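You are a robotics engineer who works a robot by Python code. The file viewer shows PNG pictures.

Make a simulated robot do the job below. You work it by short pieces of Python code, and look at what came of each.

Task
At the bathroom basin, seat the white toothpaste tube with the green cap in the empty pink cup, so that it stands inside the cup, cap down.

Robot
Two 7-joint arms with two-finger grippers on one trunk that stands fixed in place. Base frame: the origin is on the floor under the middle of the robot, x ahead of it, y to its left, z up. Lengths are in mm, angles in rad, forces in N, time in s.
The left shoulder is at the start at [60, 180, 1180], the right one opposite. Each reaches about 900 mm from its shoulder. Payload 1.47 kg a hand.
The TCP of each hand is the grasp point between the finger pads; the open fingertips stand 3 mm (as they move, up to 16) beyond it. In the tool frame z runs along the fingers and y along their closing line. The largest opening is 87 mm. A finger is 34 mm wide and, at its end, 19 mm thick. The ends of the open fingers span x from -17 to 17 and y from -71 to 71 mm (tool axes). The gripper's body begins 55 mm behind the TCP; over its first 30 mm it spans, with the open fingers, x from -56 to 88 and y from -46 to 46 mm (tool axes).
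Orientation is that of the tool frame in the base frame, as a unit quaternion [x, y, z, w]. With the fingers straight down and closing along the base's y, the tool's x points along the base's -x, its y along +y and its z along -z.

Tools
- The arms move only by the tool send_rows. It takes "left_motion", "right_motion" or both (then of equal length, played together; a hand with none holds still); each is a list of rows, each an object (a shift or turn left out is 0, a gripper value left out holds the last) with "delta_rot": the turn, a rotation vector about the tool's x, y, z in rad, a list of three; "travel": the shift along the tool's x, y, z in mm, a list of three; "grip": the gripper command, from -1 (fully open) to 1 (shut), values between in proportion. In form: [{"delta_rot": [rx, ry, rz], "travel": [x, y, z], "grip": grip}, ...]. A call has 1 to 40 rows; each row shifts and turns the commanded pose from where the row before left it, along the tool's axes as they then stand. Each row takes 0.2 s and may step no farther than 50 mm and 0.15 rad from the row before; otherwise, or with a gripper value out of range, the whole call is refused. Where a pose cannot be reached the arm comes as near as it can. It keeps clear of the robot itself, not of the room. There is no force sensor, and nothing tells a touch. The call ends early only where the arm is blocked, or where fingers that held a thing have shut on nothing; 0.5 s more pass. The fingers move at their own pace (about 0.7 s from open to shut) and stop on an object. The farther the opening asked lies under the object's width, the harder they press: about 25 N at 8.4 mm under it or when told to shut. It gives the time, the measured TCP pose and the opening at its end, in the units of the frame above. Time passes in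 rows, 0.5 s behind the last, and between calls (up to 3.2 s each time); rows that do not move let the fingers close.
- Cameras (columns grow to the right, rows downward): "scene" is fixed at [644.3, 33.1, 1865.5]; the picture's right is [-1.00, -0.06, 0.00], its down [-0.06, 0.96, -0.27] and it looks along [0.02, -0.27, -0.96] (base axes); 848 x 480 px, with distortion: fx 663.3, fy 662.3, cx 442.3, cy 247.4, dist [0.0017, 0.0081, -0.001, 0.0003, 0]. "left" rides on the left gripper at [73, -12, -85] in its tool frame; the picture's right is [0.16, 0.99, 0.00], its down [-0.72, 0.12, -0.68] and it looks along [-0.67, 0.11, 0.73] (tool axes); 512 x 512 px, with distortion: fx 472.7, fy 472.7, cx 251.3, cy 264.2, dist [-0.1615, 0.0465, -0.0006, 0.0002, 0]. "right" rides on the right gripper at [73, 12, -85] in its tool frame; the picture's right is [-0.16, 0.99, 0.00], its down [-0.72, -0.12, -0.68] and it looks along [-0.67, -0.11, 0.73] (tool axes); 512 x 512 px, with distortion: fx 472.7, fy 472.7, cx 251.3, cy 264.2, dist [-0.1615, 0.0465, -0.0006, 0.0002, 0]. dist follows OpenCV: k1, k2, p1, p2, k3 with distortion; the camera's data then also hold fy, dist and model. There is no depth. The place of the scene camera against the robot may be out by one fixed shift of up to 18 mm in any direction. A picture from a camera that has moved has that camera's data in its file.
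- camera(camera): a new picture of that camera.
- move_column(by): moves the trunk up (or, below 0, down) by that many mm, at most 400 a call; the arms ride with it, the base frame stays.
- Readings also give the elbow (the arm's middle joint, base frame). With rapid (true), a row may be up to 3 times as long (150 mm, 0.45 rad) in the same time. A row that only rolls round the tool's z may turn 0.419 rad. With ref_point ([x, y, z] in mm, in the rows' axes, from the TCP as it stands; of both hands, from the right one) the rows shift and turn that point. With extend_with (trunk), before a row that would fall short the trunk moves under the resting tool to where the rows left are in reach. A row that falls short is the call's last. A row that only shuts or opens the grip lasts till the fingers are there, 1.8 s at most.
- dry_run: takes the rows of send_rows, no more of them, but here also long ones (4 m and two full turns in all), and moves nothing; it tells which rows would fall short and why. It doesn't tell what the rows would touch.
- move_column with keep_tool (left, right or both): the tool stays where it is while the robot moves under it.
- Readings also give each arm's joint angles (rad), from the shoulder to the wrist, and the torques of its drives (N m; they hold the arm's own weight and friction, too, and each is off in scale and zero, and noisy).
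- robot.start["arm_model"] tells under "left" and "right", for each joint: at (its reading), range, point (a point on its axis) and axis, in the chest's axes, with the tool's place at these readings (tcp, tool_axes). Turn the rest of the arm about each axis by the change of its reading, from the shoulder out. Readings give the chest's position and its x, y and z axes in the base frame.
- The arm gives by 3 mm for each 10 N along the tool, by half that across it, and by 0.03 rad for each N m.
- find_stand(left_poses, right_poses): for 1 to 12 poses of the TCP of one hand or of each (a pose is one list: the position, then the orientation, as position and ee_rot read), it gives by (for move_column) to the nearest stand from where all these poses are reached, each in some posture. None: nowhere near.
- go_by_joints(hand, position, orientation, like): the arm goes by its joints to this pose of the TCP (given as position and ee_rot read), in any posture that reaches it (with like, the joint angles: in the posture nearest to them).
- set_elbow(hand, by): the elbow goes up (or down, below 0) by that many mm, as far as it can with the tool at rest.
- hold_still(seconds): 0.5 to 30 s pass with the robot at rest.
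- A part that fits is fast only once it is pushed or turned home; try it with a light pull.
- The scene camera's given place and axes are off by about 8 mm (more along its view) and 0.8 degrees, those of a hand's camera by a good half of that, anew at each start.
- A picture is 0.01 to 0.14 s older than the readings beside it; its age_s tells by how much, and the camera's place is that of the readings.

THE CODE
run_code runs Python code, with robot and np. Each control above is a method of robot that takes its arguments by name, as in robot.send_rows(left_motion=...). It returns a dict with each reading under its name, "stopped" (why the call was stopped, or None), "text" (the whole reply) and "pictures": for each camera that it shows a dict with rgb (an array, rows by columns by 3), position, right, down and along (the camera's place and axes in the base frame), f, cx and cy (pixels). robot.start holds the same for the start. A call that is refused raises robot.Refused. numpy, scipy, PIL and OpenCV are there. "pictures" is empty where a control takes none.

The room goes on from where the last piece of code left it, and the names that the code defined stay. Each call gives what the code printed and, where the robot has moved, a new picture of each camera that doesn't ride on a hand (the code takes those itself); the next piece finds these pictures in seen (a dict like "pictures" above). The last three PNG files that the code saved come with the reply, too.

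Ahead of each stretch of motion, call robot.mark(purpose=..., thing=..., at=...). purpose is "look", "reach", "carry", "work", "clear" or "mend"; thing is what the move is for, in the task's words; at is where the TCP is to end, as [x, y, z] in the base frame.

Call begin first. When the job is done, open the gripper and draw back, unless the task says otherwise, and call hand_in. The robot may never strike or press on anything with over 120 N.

Request:
begin()

```text
The code runs in /workdir/runs/start0.
clock: 0.0
left_position: [596.3, 136.6, 1218.3]
left_ee_rot: [0.0, 1.0, 0.0, -0.001]
left_grip_width: 86.8
left_joint angles: [-0.216, 0.552, 0.003, 1.396, -0.358, 1.292, 0.337]
left_joint torques: [-5.35, -12.65, 2.72, -6.51, 0.03, 0.02, -0.07]
left_elbow: [278.0, 234.0, 1467.5]
right_position: [505.6, -298.2, 1272.7]
right_ee_rot: [0.0, 1.0, 0.0, 0.0]
right_grip_width: 86.7
right_joint angles: [0.007, 0.204, -0.03, 1.599, -0.354, 1.34, 0.045]
right_joint torques: [-4.29, -13.04, 2.46, -8.43, -0.17, 0.07, 0.09]
right_elbow: [167.3, -298.1, 1504.9]
trunk travel left (down, up): [-180.0, 50.0]
chest position: [30.2, -0.7, 1180.0]
chest axes: [[1.0, 0.0, 0.0], [0.0, 1.0, 0.0], [0.0, 0.0, 1.0]]
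at 0 s; pictures: scene
```

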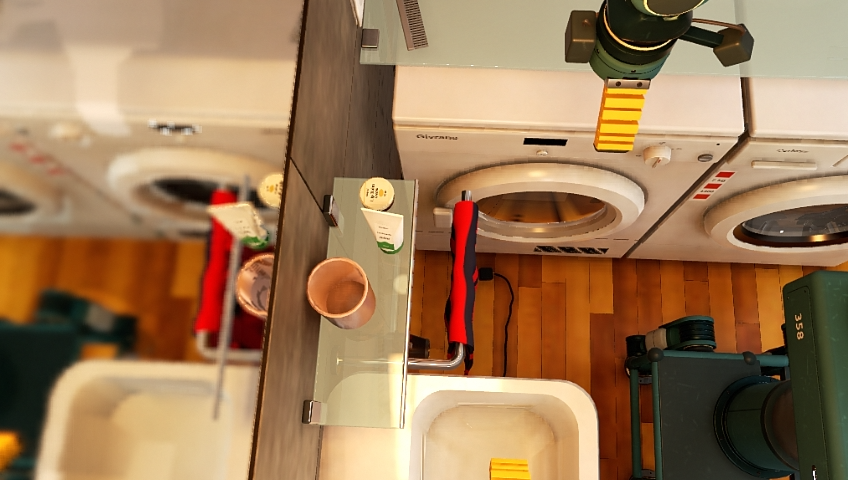

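```python
from PIL import Image
import cv2
print(robot.start.keys())
print(robot.start['text'])
print(robot.start['arm_model'])
P0={}
for c in ['scene','left','right']:
    r=robot.camera(camera=c)
    P0[c]=r['pictures'][c]
    print({k:v for k,v in P0[c].items() if k!='rgb'})
im=Image.fromarray(P0['scene']['rgb']).crop((280,150,480,350)).resize((1000,1000),Image.LANCZOS); im.save('s.png')
Image.fromarray(P0['left']['rgb']).resize((1024,1024),Image.LANCZOS).save('l.png')
Image.fromarray(P0['right']['rgb']).resize((1024,1024),Image.LANCZOS).save('r.png')
```

```text
dict_keys(['stopped', 'text', 'clock', 'left_position', 'left_ee_rot', 'left_grip_width', 'left_joint angles', 'left_joint torques', 'left_elbow', 'right_position', 'right_ee_rot', 'right_grip_width', 'right_joint angles', 'right_joint torques', 'right_elbow', 'trunk travel left (down, up)', 'chest position', 'chest axes', 'pictures', 'arm_model'])
clock: 0.0
left_position: [596.3, 136.6, 1218.3]
left_ee_rot: [0.0, 1.0, 0.0, -0.001]
left_grip_width: 86.8
left_joint angles: [-0.216, 0.552, 0.003, 1.396, -0.358, 1.292, 0.337]
left_joint torques: [-5.35, -12.65, 2.72, -6.51, 0.03, 0.02, -0.07]
left_elbow: [278.0, 234.0, 1467.5]
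right_position: [505.6, -298.2, 1272.7]
right_ee_rot: [0.0, 1.0, 0.0, 0.0]
right_grip_width: 86.7
right_joint angles: [0.007, 0.204, -0.03, 1.599, -0.354, 1.34, 0.045]
right_joint torques: [-4.29, -13.04, 2.46, -8.43, -0.17, 0.07, 0.09]
right_elbow: [167.3, -298.1, 1504.9]
trunk travel left (down, up): [-180.0, 50.0]
chest position: [30.2, -0.7, 1180.0]
chest axes: [[1.0, 0.0, 0.0], [0.0, 1.0, 0.0], [0.0, 0.0, 1.0]]
{'left': {'at': [-0.21694, 0.55205, 0.00332, 1.39557, -0.35744, 1.29102, 0.33632], 'range': [[-2.25147, 2.25147], [-1.46608, 2.05949], [-2.56563, 2.56563], [0.03491, 2.56563], [-2.86234, 2.86234], [-2.00713, 2.00713], [-3.00197, 3.00197]], 'point': [[30.0, 122.9, -155.6], [30.0, 179.7, 0.0], [85.9, 200.0, 91.6], [247.6, 234.1, 289.1], [358.7, 209.1, 293.2], [566.0, 136.7, 230.2], [566.0, 136.7, 160.2]], 'axis': [[0.0, 0.3429, 0.9394], [0.2152, 0.9174, -0.3349], [-0.5122, -0.1859, -0.8385], [0.2179, 0.9162, -0.3363], [-0.9073, 0.3172, 0.2761], [0.33, 0.944, 0.0], [-0.0001, 0.0001, 1.0]], 'slides': [False, False, False, False, False, False, False], 'tcp': [566.0, 136.7, 37.8], 'tool_axes': [[-1.0, 0.0, -0.0001], [0.0, 1.0, -0.0001], [0.0001, -0.0001, -1.0]]}, 'right': {'at': [0.00733, 0.20455, -0.02932, 1.59837, -0.35343, 1.34006, 0.0459], 'range': [[-2.25147, 2.25147], [-1.46608, 2.05949], [-2.56563, 2.56563], [0.03491, 2.56563], [-2.86234, 2.86234], [-2.00713, 2.00713], [-3.00197, 3.00197]], 'point': [[30.0, -122.9, -155.6], [30.0, -179.7, 0.0], [52.2, -216.5, 100.4], [140.7, -301.1, 327.0], [253.9, -308.9, 336.7], [476.1, -298.7, 284.5], [476.1, -298.7, 214.5]], 'axis': [[0.0, 0.3429, -0.9394], [0.0073, 0.9393, 0.3429], [0.2031, -0.3371, 0.9193], [0.036, 0.9408, 0.3371], [0.9725, 0.0447, -0.2286], [-0.0459, 0.9989, 0.0001], [0.0, 0.0001, -1.0]], 'slides': [False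, False, False, False, False, False, False], 'tcp': [476.1, -298.7, 92.1], 'tool_axes': [[-1.0, 0.0, 0.0], [0.0, 1.0, 0.0001], [0.0, 0.0001, -1.0]]}}
{'position': array([ 644.3,   33.1, 1865.5]), 'right': array([-0.9982, -0.0601,  0.    ]), 'down': array([-0.0579,  0.9604, -0.2725]), 'along': array([ 0.0164, -0.272 , -0.9622]), 'f': 663.3, 'cx': 442.3, 'cy': 247.4, 'fy': 662.3, 'dist': array([ 0.0017,  0.0081, -0.001 ,  0.0003,  0.    ]), 'model': 'radial', 'age_s': 0.084}
{'position': array([ 523.8,  125.3, 1304.3]), 'right': array([-1.577e-01,  9.874e-01,  5.000e-04]), 'down': array([0.724 , 0.1154, 0.68  ]), 'along': array([ 0.6714,  0.1076, -0.7333]), 'f': 472.7, 'cx': 251.3, 'cy': 264.2, 'fy': 472.7, 'dist': array([-0.1615,  0.0465, -0.0006,  0.0002,  0.    ]), 'model': 'radial', 'age_s': 0.032}
{'position': array([ 433.1, -287.7, 1358.6]), 'right': array([1.582e-01, 9.874e-01, 3.000e-04]), 'down': array([ 0.724 , -0.1162,  0.68  ]), 'along': array([ 0.6715, -0.1074, -0.7332]), 'f': 472.7, 'cx': 251.3, 'cy': 264.2, 'fy': 472.7, 'dist': array([-0.1615,  0.0465, -0.0006,  0.0002,  0.    ]), 'model': 'radial', 'age_s': 0.043}
at 0 s; pictures: s.png, l.png, r.png
```

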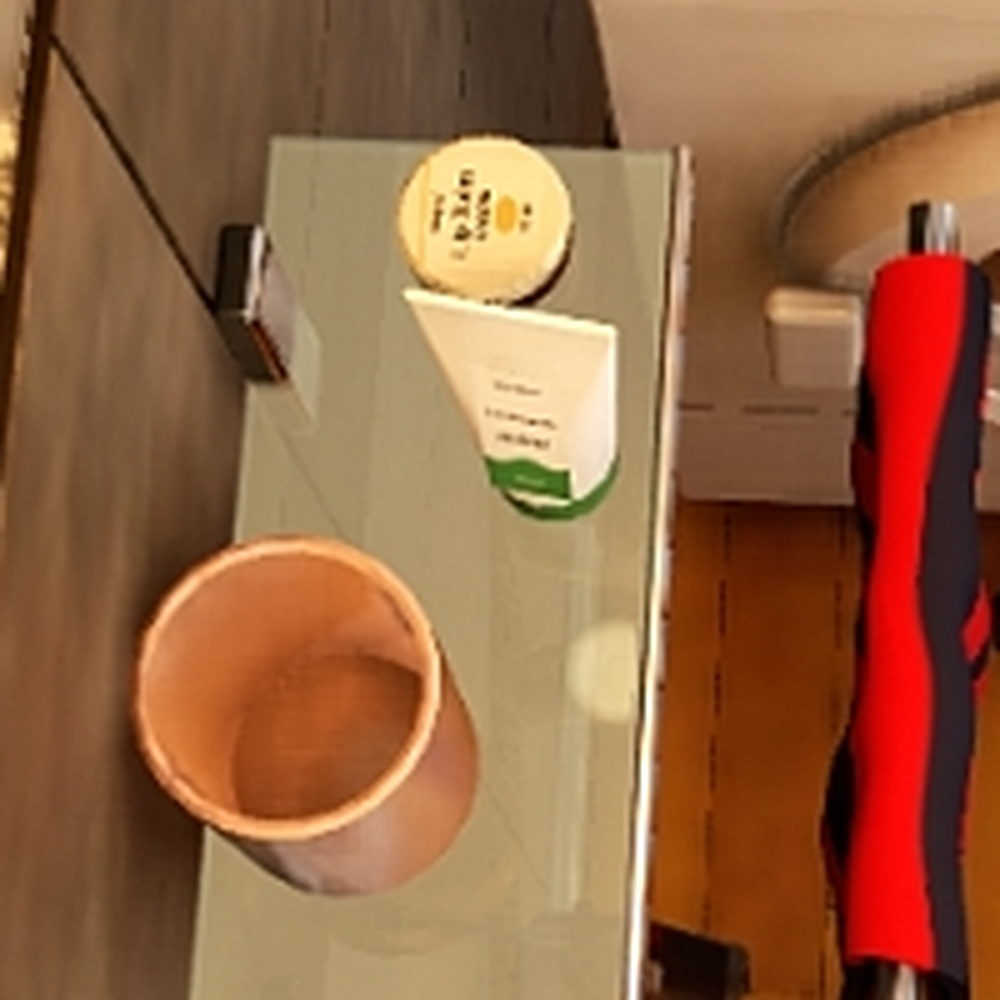

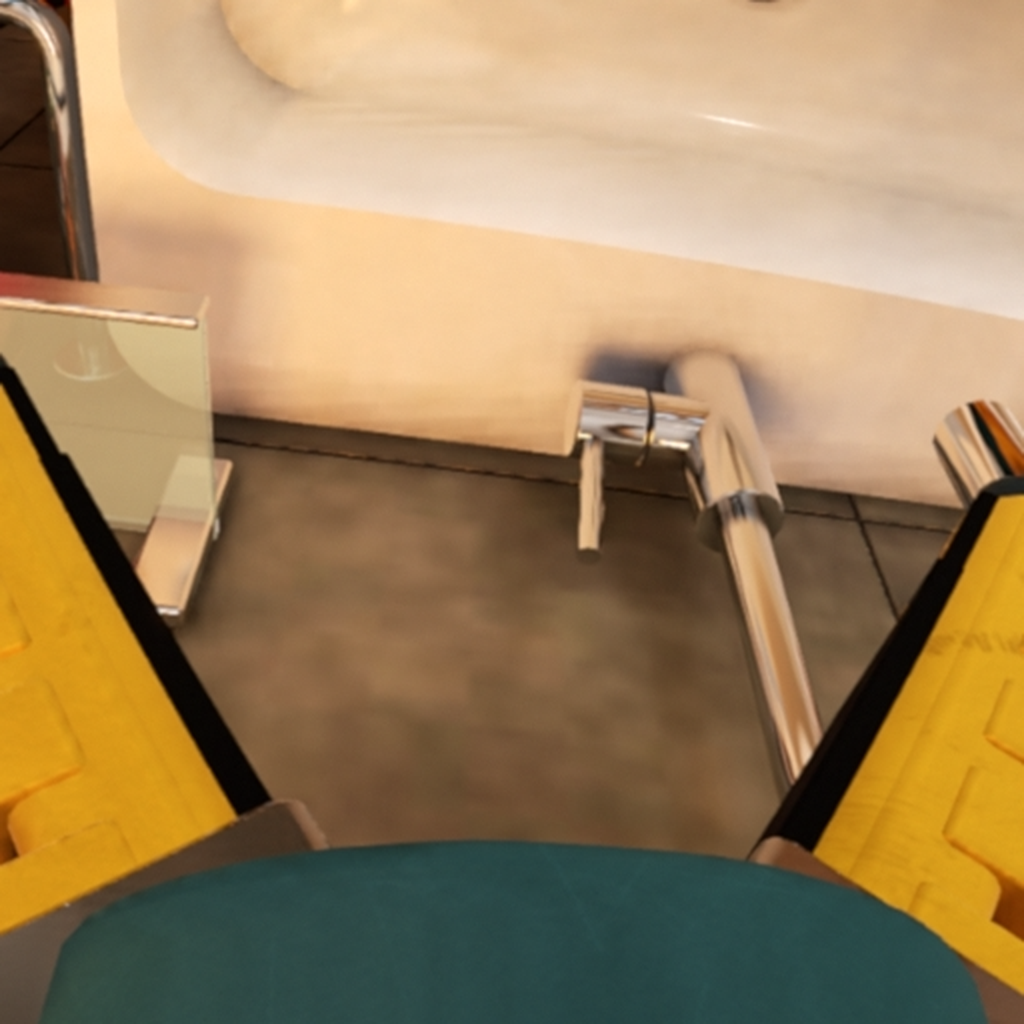

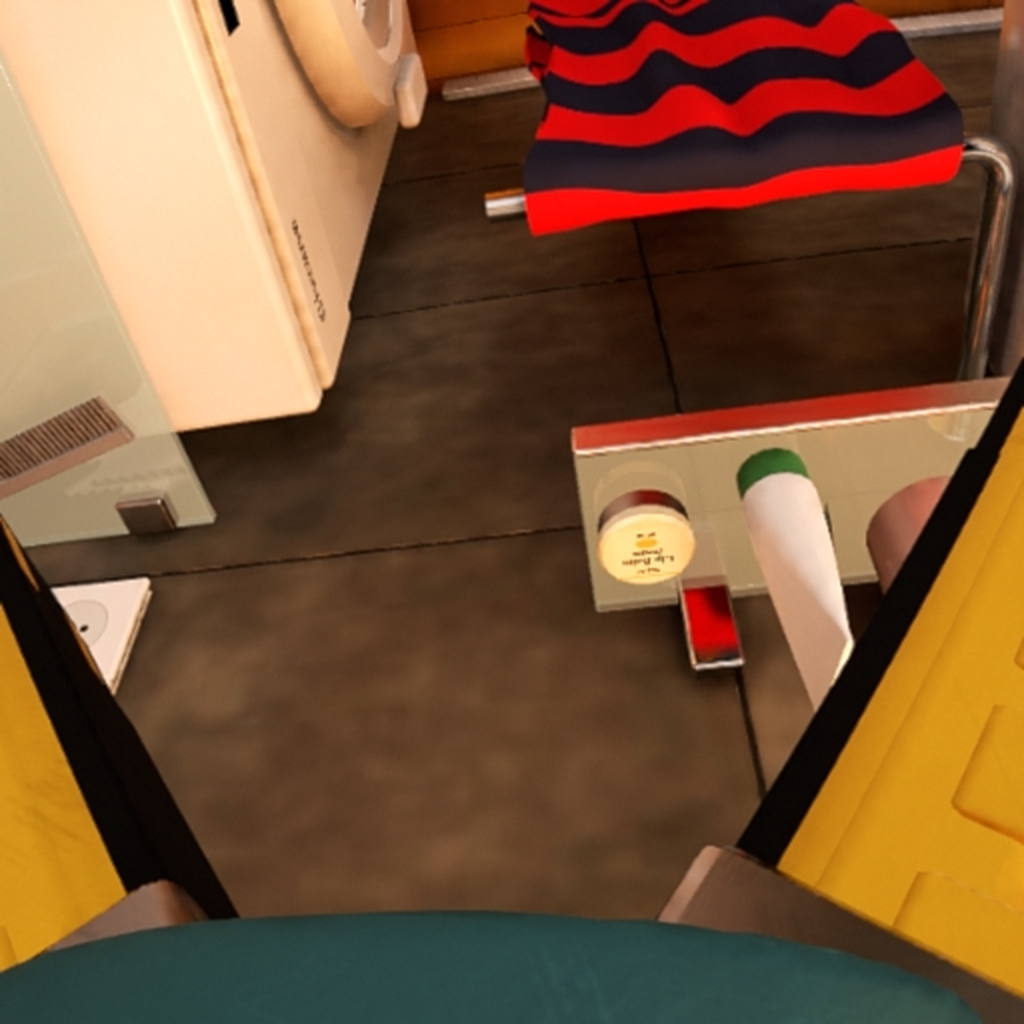

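```python
from scipy.spatial.transform import Rotation as R
def K(p): return np.array([[p['f'],0,p['cx']],[0,p['fy'],p['cy']],[0,0,1]])
def ray(p,u,v):
    x,y=cv2.undistortPointsIter(np.array([[[u,v]]],float),K(p),np.array(p['dist']),None,None,(3,100,1e-9))[0,0]
    d=p['right']*x+p['down']*y+p['along']; return np.array(p['position']),d/np.linalg.norm(d)
def proj(p,X):
    X=np.atleast_2d(X)-p['position']
    C=np.stack([X@p['right'],X@p['down'],X@p['along']],1)
    return cv2.projectPoints(C.astype(float),np.zeros(3),np.zeros(3),K(p),np.array(p['dist']))[0][:,0]
def tri(*rs):
    A=np.zeros((3,3));b=np.zeros(3)
    for o,d in rs:
        M=np.eye(3)-np.outer(d,d);A+=M;b+=M@o
    X=np.linalg.solve(A,b)
    return X.round(1),[round(float(np.linalg.norm(np.cross(X-o,d))),1) for o,d in rs]
def onz(p,u,v,z):
    o,d=ray(p,u,v);return (o+d*(z-o[2])/d[2]).round(1)
def crop(p,box,name,s=6):
    im=Image.fromarray(p['rgb']).crop(box).resize(((box[2]-box[0])*s,(box[3]-box[1])*s),Image.BICUBIC); im.save(name)
S,L,Rr=P0['scene'],P0['left'],P0['right']
print('balm',tri(ray(S,376.5,193.5),ray(Rr,322.7,271.5)))
print('corner front',tri(ray(S,416,179),ray(Rr,287,226)))
print('corner back',tri(ray(S,334,177.5),ray(Rr,297.5,305)))
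print('corner front L',tri(ray(S,403,428),ray(L,101,161)))
crop(S,(290,160,430,340),'s.png',6)
crop(Rr,(270,180,512,400),'r.png',4)
crop(S,(180,160,340,340),'m.png',6)
```

```text
balm (array([ 750.1, -270.2, 1035.1]), [0.8, 0.8])
corner front (array([ 699.7, -298.5, 1023.2]), [1.0, 1.0])
corner back (array([ 813.1, -297.9, 1016.5]), [0.4, 0.4])
corner front L (array([ 697.8,   38.4, 1021.8]), [11.5, 11.5])
at 0 s; pictures: s.png, r.png, m.png
```

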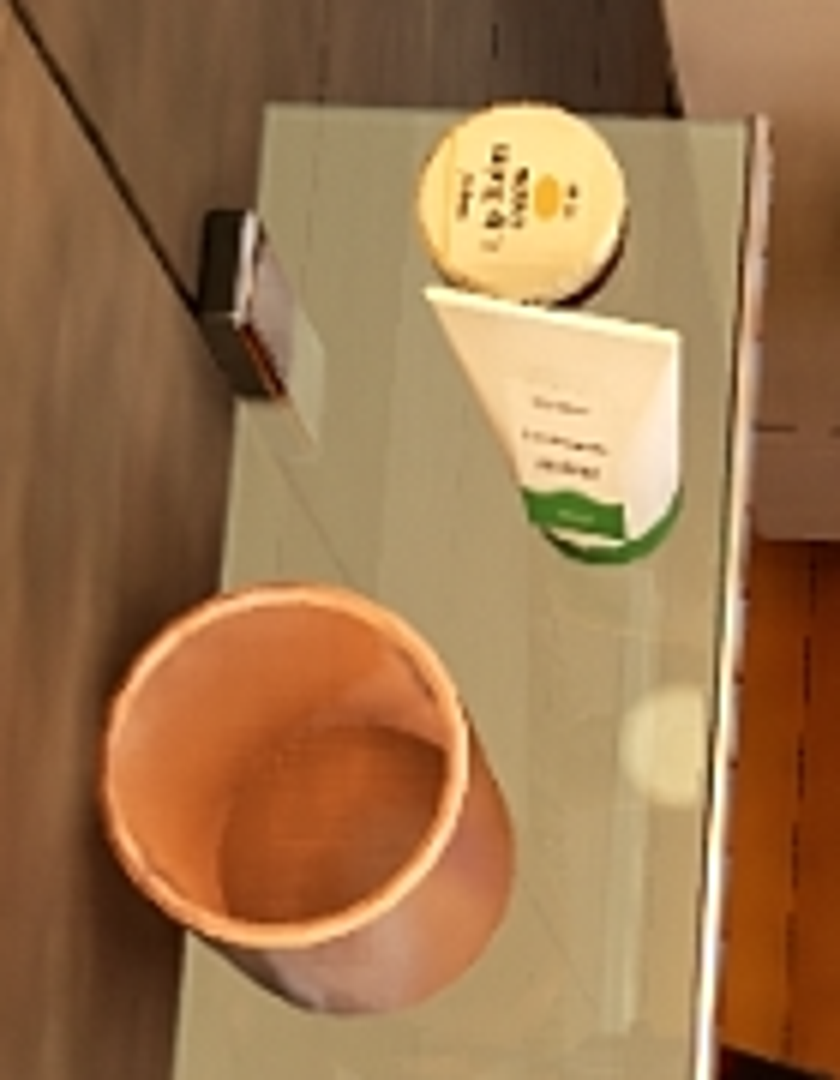

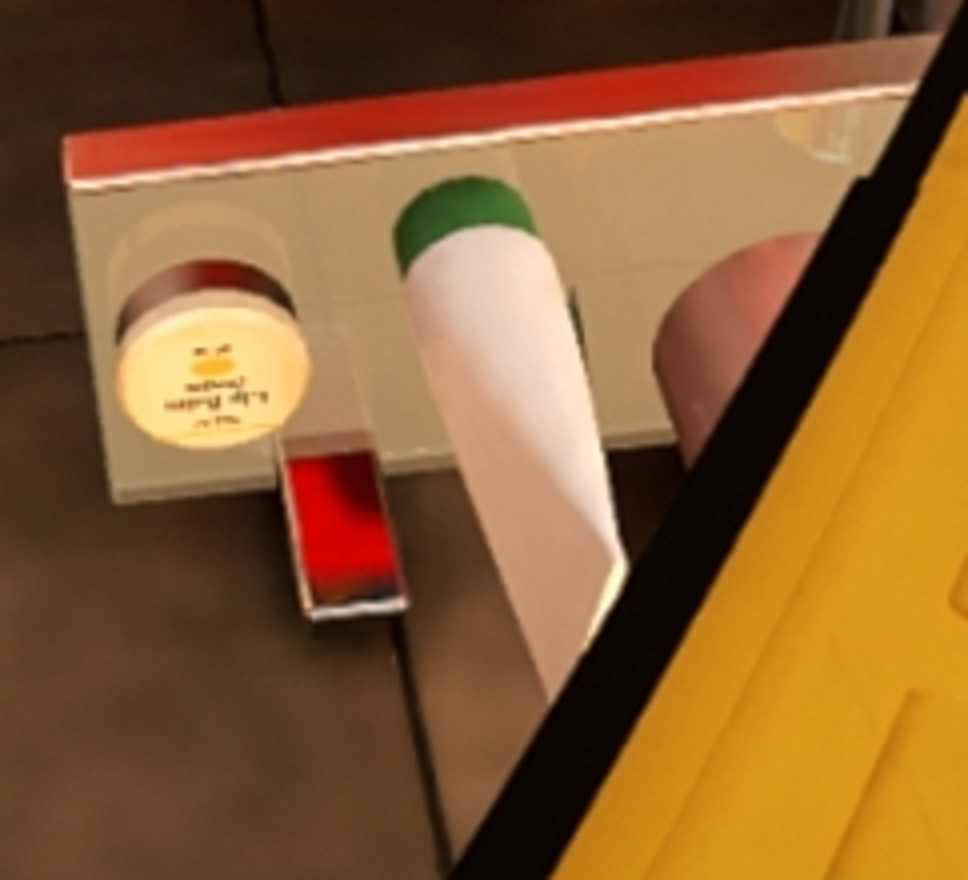

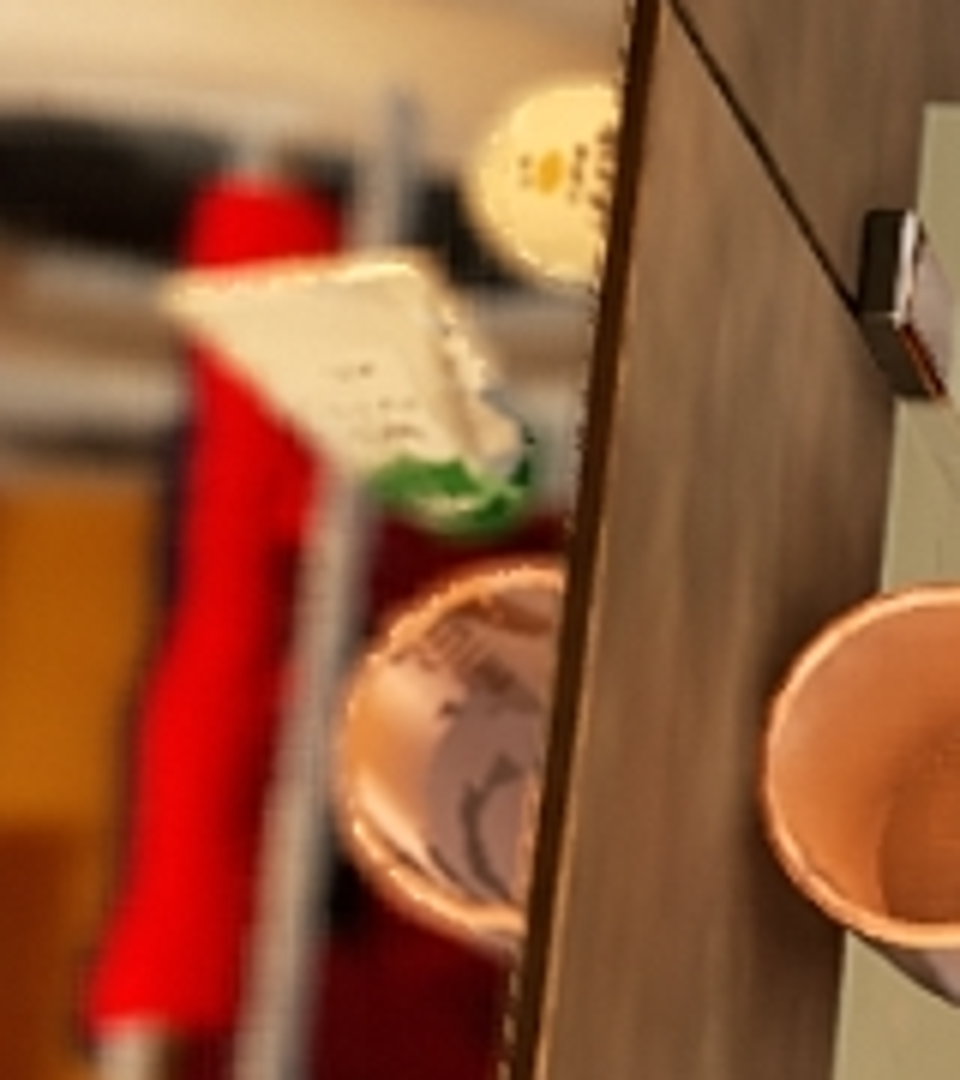

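```python
def sc(x,y): return (290+x/6-.5,160+y/6-.5)
def rc(x,y): return (270+x/4-.5,180+y/4-.5)
a=tri(ray(S,*sc(680,334)),ray(Rr,*rc(621,560)));print('crimp front',a)
zt=a[0][2]
print('crimp back',onz(S,*sc(426,291),zt), onz(S,*sc(680,334),zt))
print('cap',tri(ray(S,*sc(607,490)),ray(Rr,*rc(463,233))))
for z in (1010,1016,1022):
    print(z,'cap S',onz(S,*sc(607,490),z),'R',onz(Rr,*rc(463,233),z),'R front',onz(Rr,*rc(463,176),z),onz(Rr,*rc(394,240),z),onz(Rr,*rc(530,212),z))
    print('cup bottom',onz(S,*sc(360,858),z),onz(S,*sc(515,858),z),onz(S,*sc(360,1014),z), 'R',onz(Rr,*rc(654,355),z),onz(Rr,*rc(700,274),z),onz(Rr,*rc(810,233),z))
for z in (1100,1110,1120,1130):
    print(z,onz(S,*sc(285,766),z),onz(S,*sc(101,766),z),onz(S,*sc(469,766),z))
# mirror lower edge
for z in (1100,1150,1200,1250):
    print(z,onz(S,305,0,z),onz(S,252,479,z))
print('finger proj',proj(S,[[505.6,-298.2+62,1272.7-3],[596.3,136.6-62,1215]]))
```

```text
crimp front (array([ 703.7, -205.9, 1143.7]), [0.8, 0.8])
crimp back [ 753.4 -212.4 1143.7] [ 704.1 -206.6 1143.7]
cap (array([ 727. , -208.8, 1023.6]), [0.6, 0.6])
1010 cap S [ 728.7 -213.3 1010. ] R [ 738.5 -205.1 1010. ] R front [ 720.7 -205.7 1010. ] [ 738.1 -222.  1010. ] [ 734.3 -189.  1010. ]
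cup bottom [ 775.7 -126.4 1010. ] [ 741.9 -128.5 1010. ] [ 772.3  -92.3 1010. ] R [ 788.  -153.3 1010. ] [ 761.2 -144.3 1010. ] [ 751.8 -117.4 1010. ]
1016 cap S [ 728.1 -211.5 1016. ] R [ 733.2 -206.6 1016. ] R front [ 715.7 -207.1 1016. ] [ 732.8 -223.1 1016. ] [ 729.1 -190.7 1016. ]
cup bottom [ 774.8 -125.3 1016. ] [ 741.2 -127.3 1016. ] [ 771.4  -91.4 1016. ] R [ 781.9 -155.6 1016. ] [ 755.6 -146.8 1016. ] [ 746.3 -120.4 1016. ]
1022 cap S [ 727.5 -209.8 1022. ] R [ 727.9 -208.  1022. ] R front [ 710.8 -208.5 1022. ] [ 727.6 -224.2 1022. ] [ 723.9 -192.4 1022. ]
cup bottom [ 773.9 -124.2 1022. ] [ 740.6 -126.2 1022. ] [ 770.5  -90.5 1022. ] R [ 775.8 -157.9 1022. ] [ 749.9 -149.2 1022. ] [ 740.8 -123.3 1022. ]
1100 [ 778.4 -127.1 1100. ] [ 814.5 -124.9 1100. ] [ 742.3 -129.3 1100. ]
1110 [ 776.6 -125.  1110. ] [ 812.3 -122.8 1110. ] [ 741.  -127.1 1110. ]
1120 [ 774.9 -122.9 1120. ] [ 810.1 -120.8 1120. ] [ 739.7 -125.  1120. ]
1130 [ 773.1 -120.8 1130. ] [ 807.8 -118.7 1130. ] [ 738.4 -122.9 1130. ]
1100 [ 861.7 -516.4 1100. ] [ 848.9   92.  1100. ]
1150 [ 847.5 -480.5 1150. ] [ 835.5   88.1 1150. ]
1200 [ 833.3 -444.6 1200. ] [ 822.2   84.3 1200. ]
1250 [ 819.1 -408.7 1250. ] [ 808.8   80.4 1250. ]
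finger proj [[601.61674668 156.57396885]
 [491.39136143 484.49885364]]
at 0 s; pictures: none, as the robot has not moved
```

```python
print('mirror crimp front',onz(S,180+165/6,160+292/6,1143.7),'back',onz(S,180+415/6,160+260/6,1143.7))
R0=R.from_quat([0,1,0,0])
def ori(pitch,yaw): return R.from_euler('z',yaw,degrees=True)*R.from_euler('y',-pitch,degrees=True)*R0
def g(w): return float(np.clip(1-2*w/87,-1,1))
def rows_from(p0,r0,poses,grips=None):
    rows=[];p=np.array(p0,float);r=r0
    for i,(q,s) in enumerate(poses):
        row={'travel':[float(x) for x in r.inv().apply(np.array(q)-p)],'delta_rot':[float(x) for x in (r.inv()*s).as_rotvec()]}
        if grips is not None and grips[i] is not None: row['grip']=float(grips[i])
        rows.append(row);p=np.array(q,float);r=s
    return rows
def ease(n):
    t=np.arange(1,n+1)/n; return t*t*(3-2*t)
def line(p0,r0,p1,r1,n):
    p0=np.array(p0,float);p1=np.array(p1,float);rv=(r0.inv()*r1).as_rotvec()
    return [(p0+(p1-p0)*s,r0*R.from_rotvec(rv*s)) for s in ease(n)]
st=robot.start
p0=np.array(st['right_position']);r0=R.from_quat(st['right_ee_rot'])
Rg=ori(35,-7);G=np.array([728,-209,1141.]);pre=G-75*Rg.apply([0,0,1])
print(pre)
C=np.array([774.5,-123.5,1148])
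poses=[(pre,Rg),(G,Rg),(G+[0,0,120],Rg),(C+[0,0,113],Rg),(C,Rg),(C-100*Rg.apply([0,0,1]),Rg)]
print(robot.dry_run(right_motion=rows_from(p0,r0,poses))['text'])
crop(S,(540,0,780,170),'g.png',4)
```

```text
mirror crimp front [ 928.9 -200.9 1143.7] back [ 882.  -210.3 1143.7]
[ 685.30241866 -203.75739622 1202.43640332]
every row is in reach
at 0 s; pictures: scene, g.png
```

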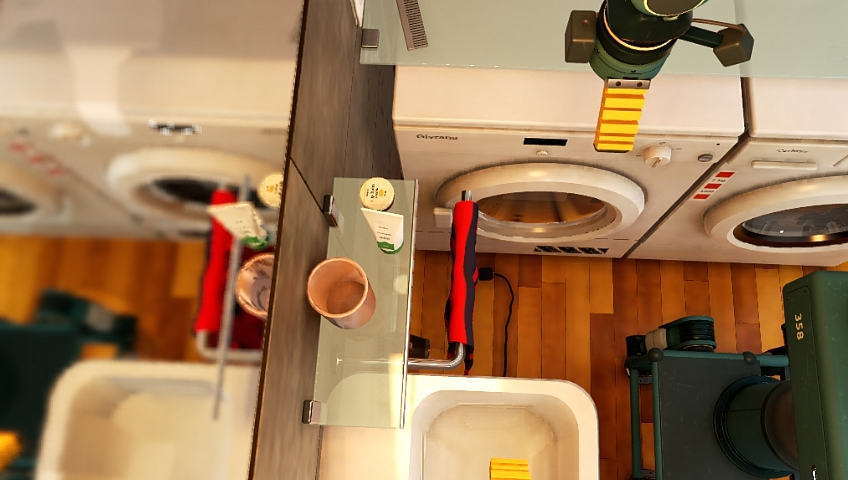

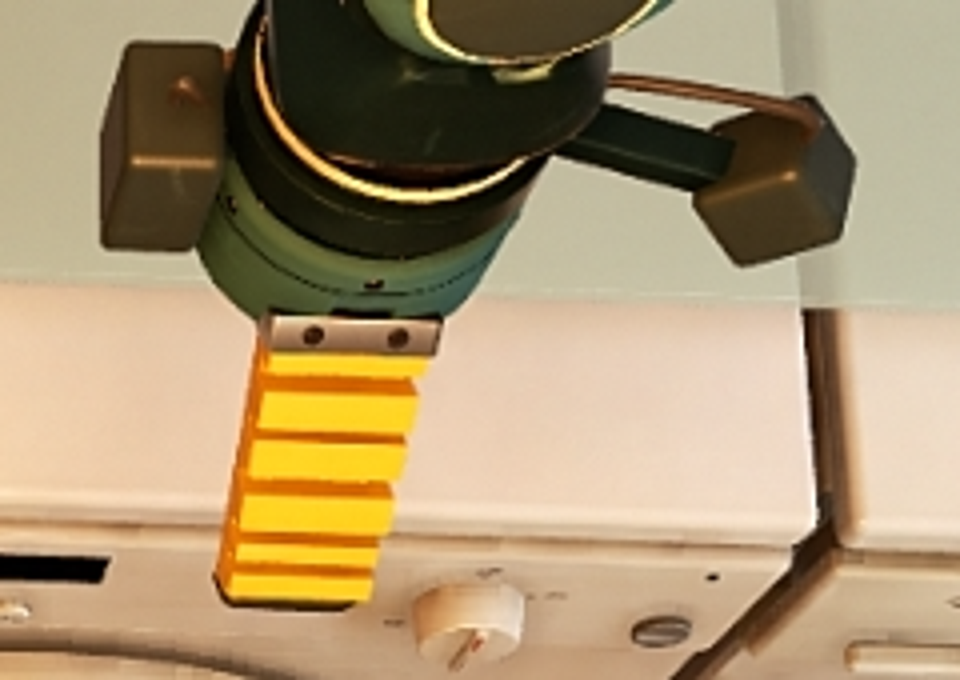

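```python
pre=G-85*Rg.apply([0,0,1])
robot.mark(purpose='reach',thing='white toothpaste tube with the green cap',at=[float(x) for x in G])
r1=robot.send_rows(right_motion=rows_from(p0,r0,line(p0,r0,pre,Rg,9)))
print(r1['text'])
P1=robot.camera(camera='right')['pictures']['right']
Image.fromarray(P1['rgb']).resize((1024,1024),Image.BICUBIC).save('r.png')
print(proj(P1,[[703.7,-206,1143.7],[753.4,-212.4,1143.7],[728,-209,1022],[774.5,-158.5,1118]])*2)
```

```text
clock: 2.5
left_position: [596.3, 136.5, 1218.3]
left_ee_rot: [0.0, 1.0, 0.0, -0.001]
left_grip_width: 86.8
left_joint angles: [-0.216, 0.552, 0.003, 1.396, -0.358, 1.292, 0.337]
left_joint torques: [-6.14, -12.49, 3.31, -6.59, -0.05, 0.04, -0.01]
left_elbow: [278.0, 234.0, 1467.5]
right_position: [679.1, -203.2, 1209.6]
right_ee_rot: [0.056, 0.952, -0.019, 0.3]
right_grip_width: 86.7
right_joint angles: [-0.202, 0.478, -0.129, 1.595, -0.696, 0.578, 0.611]
right_joint torques: [-5.69, -17.56, 2.04, -9.17, -0.3, -0.62, 0.06]
right_elbow: [257.0, -249.5, 1480.4]
right joints allow a turn about the tool's z of: [3.665, -3.84]
trunk travel left (down, up): [-180.0, 50.0]
chest position: [30.3, -0.8, 1180.0]
chest axes: [[1.0, 0.0, -0.0001], [0.0, 1.0, 0.0001], [0.0001, -0.0001, 1.0]]
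[[ 493.2084442   146.6218133 ]
 [ 523.59174591  283.09284275]
 [ 465.33055602 -217.93262636]
 [ 756.90238676  183.28522975]]
at 2 s; pictures: scene, r.png
```

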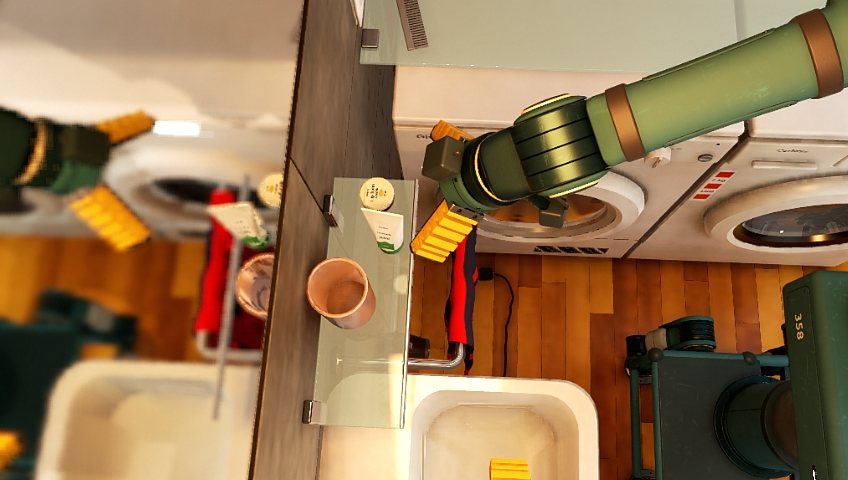

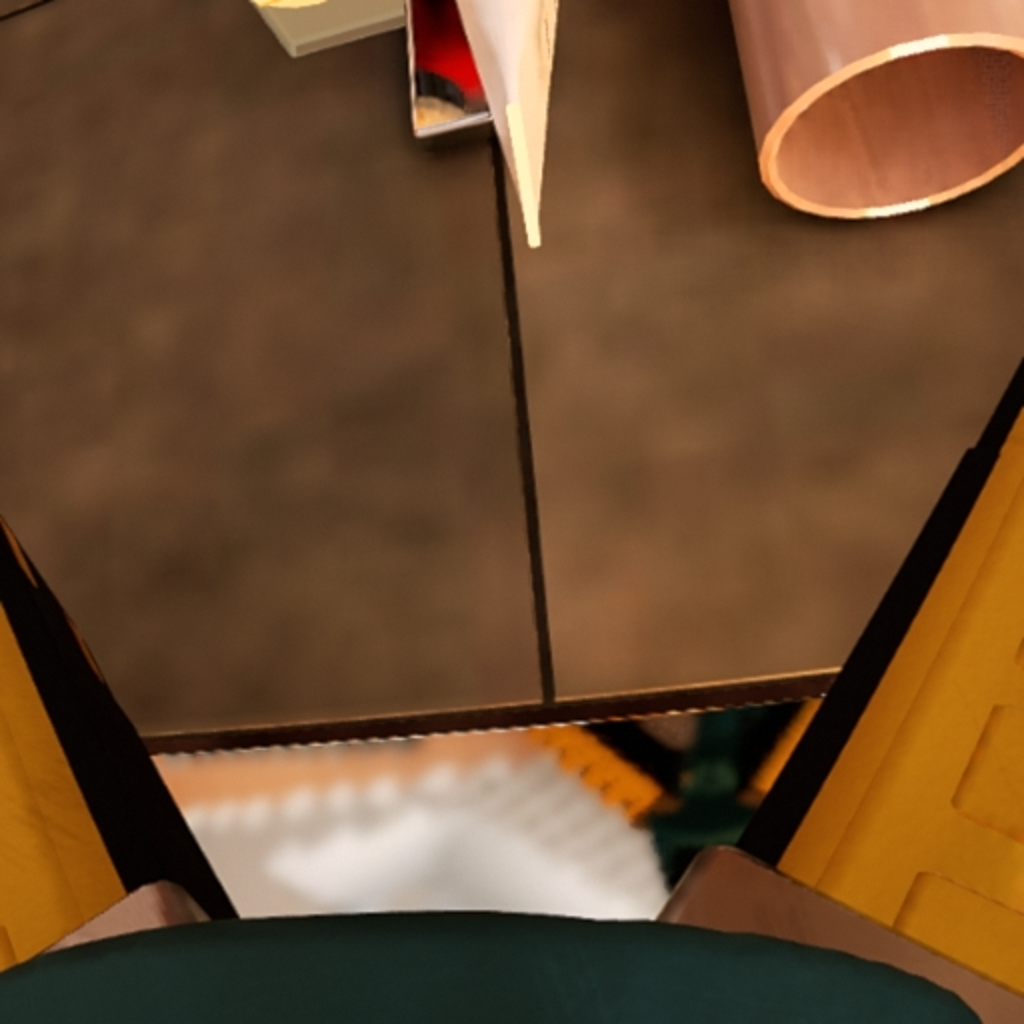

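```python
S1=seen['scene']
crop(S1,(400,105,500,275),'s.png',7)
crop(P1,(120,0,290,140),'r.png',7)
crop(P1,(352,0,512,130),'r2.png',7)
```

```text
at 2 s; pictures: s.png, r.png, r2.png
```

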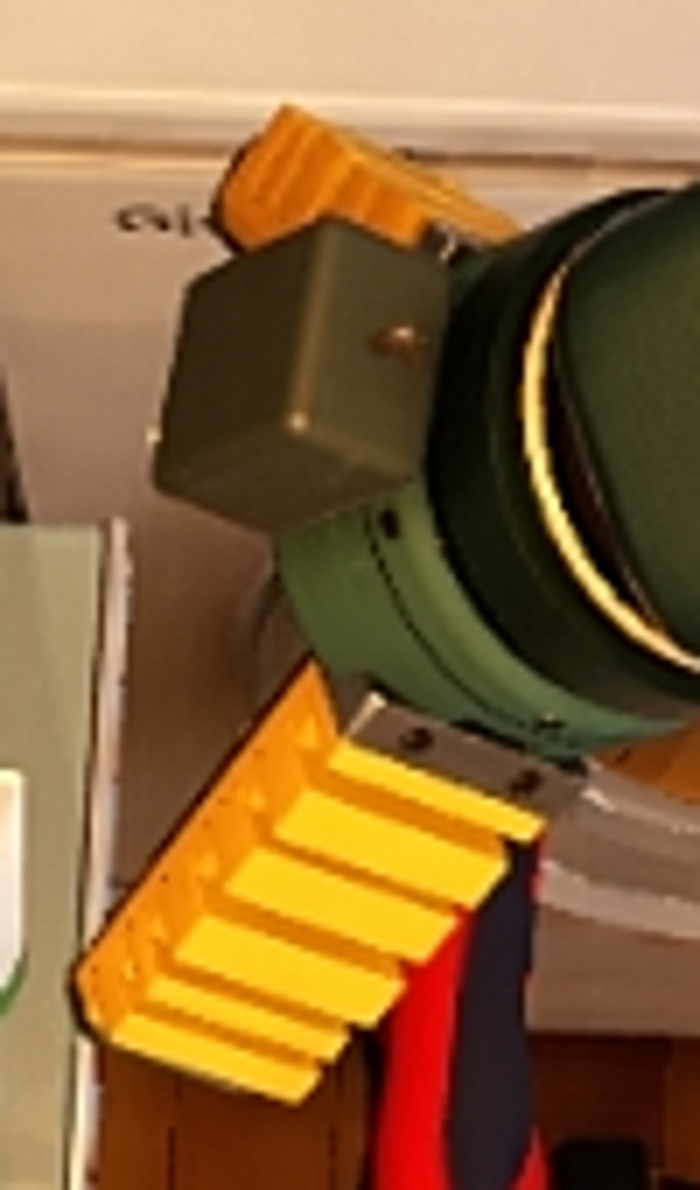

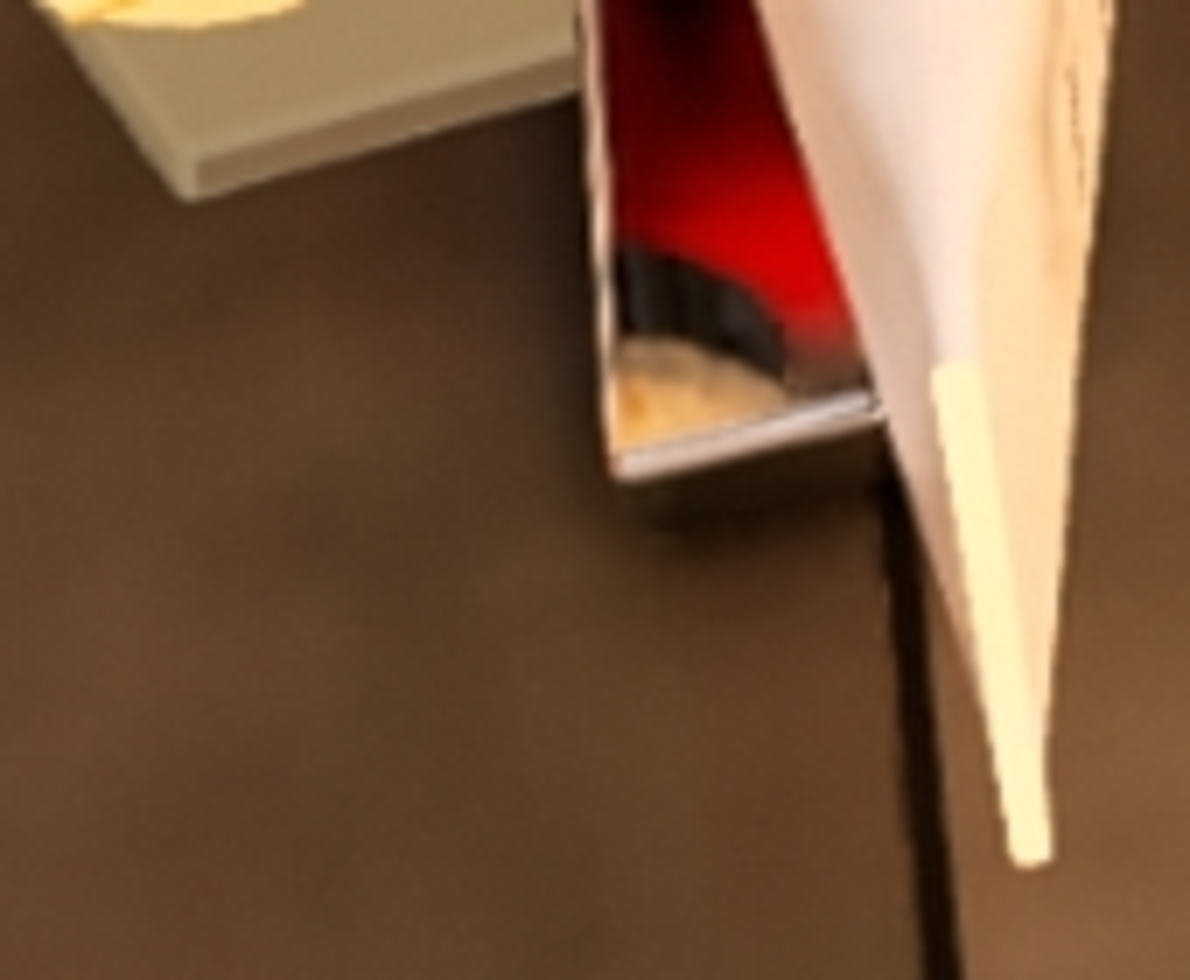

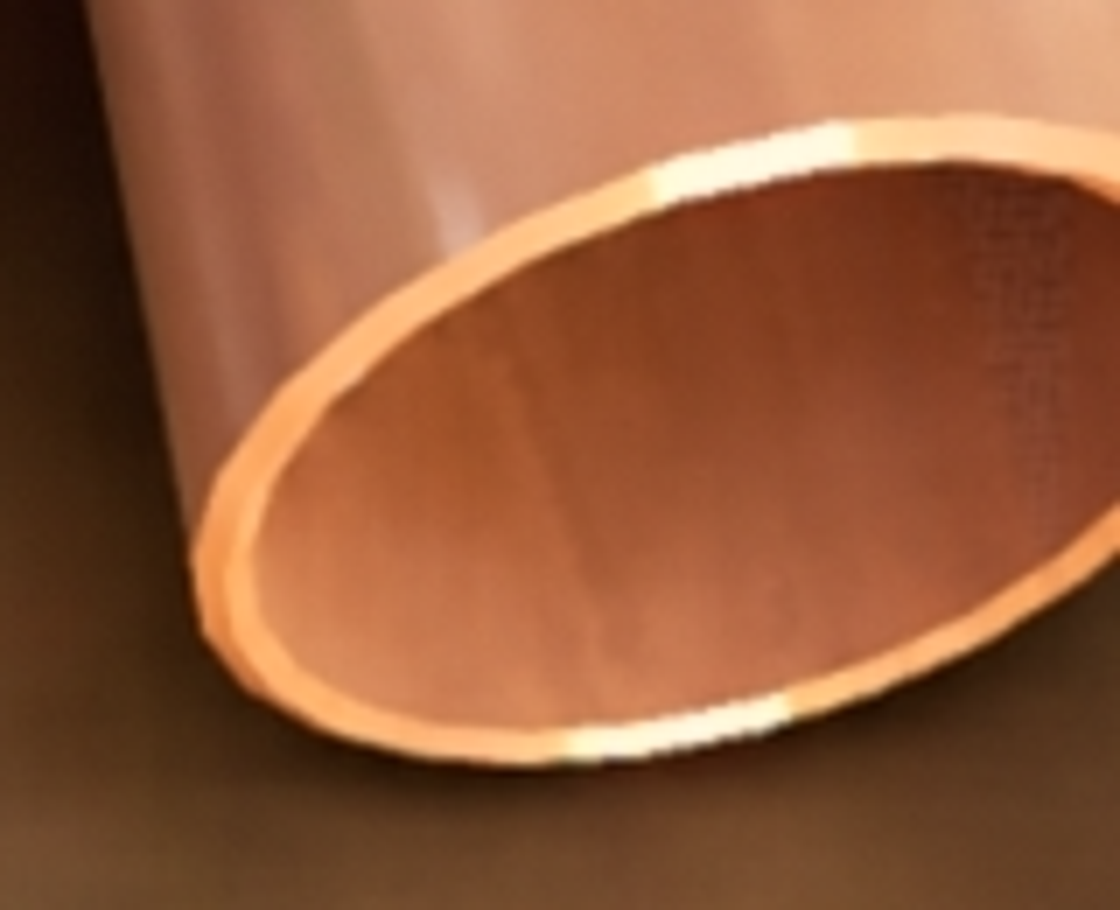

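```python
crop(S,(310,165,430,265),'s.png',9)
crop(Rr,(280,200,440,370),'r.png',7)
crop(S,(340,0,460,80),'r2.png',8)
```

```text
at 2 s; pictures: s.png, r.png, r2.png
```

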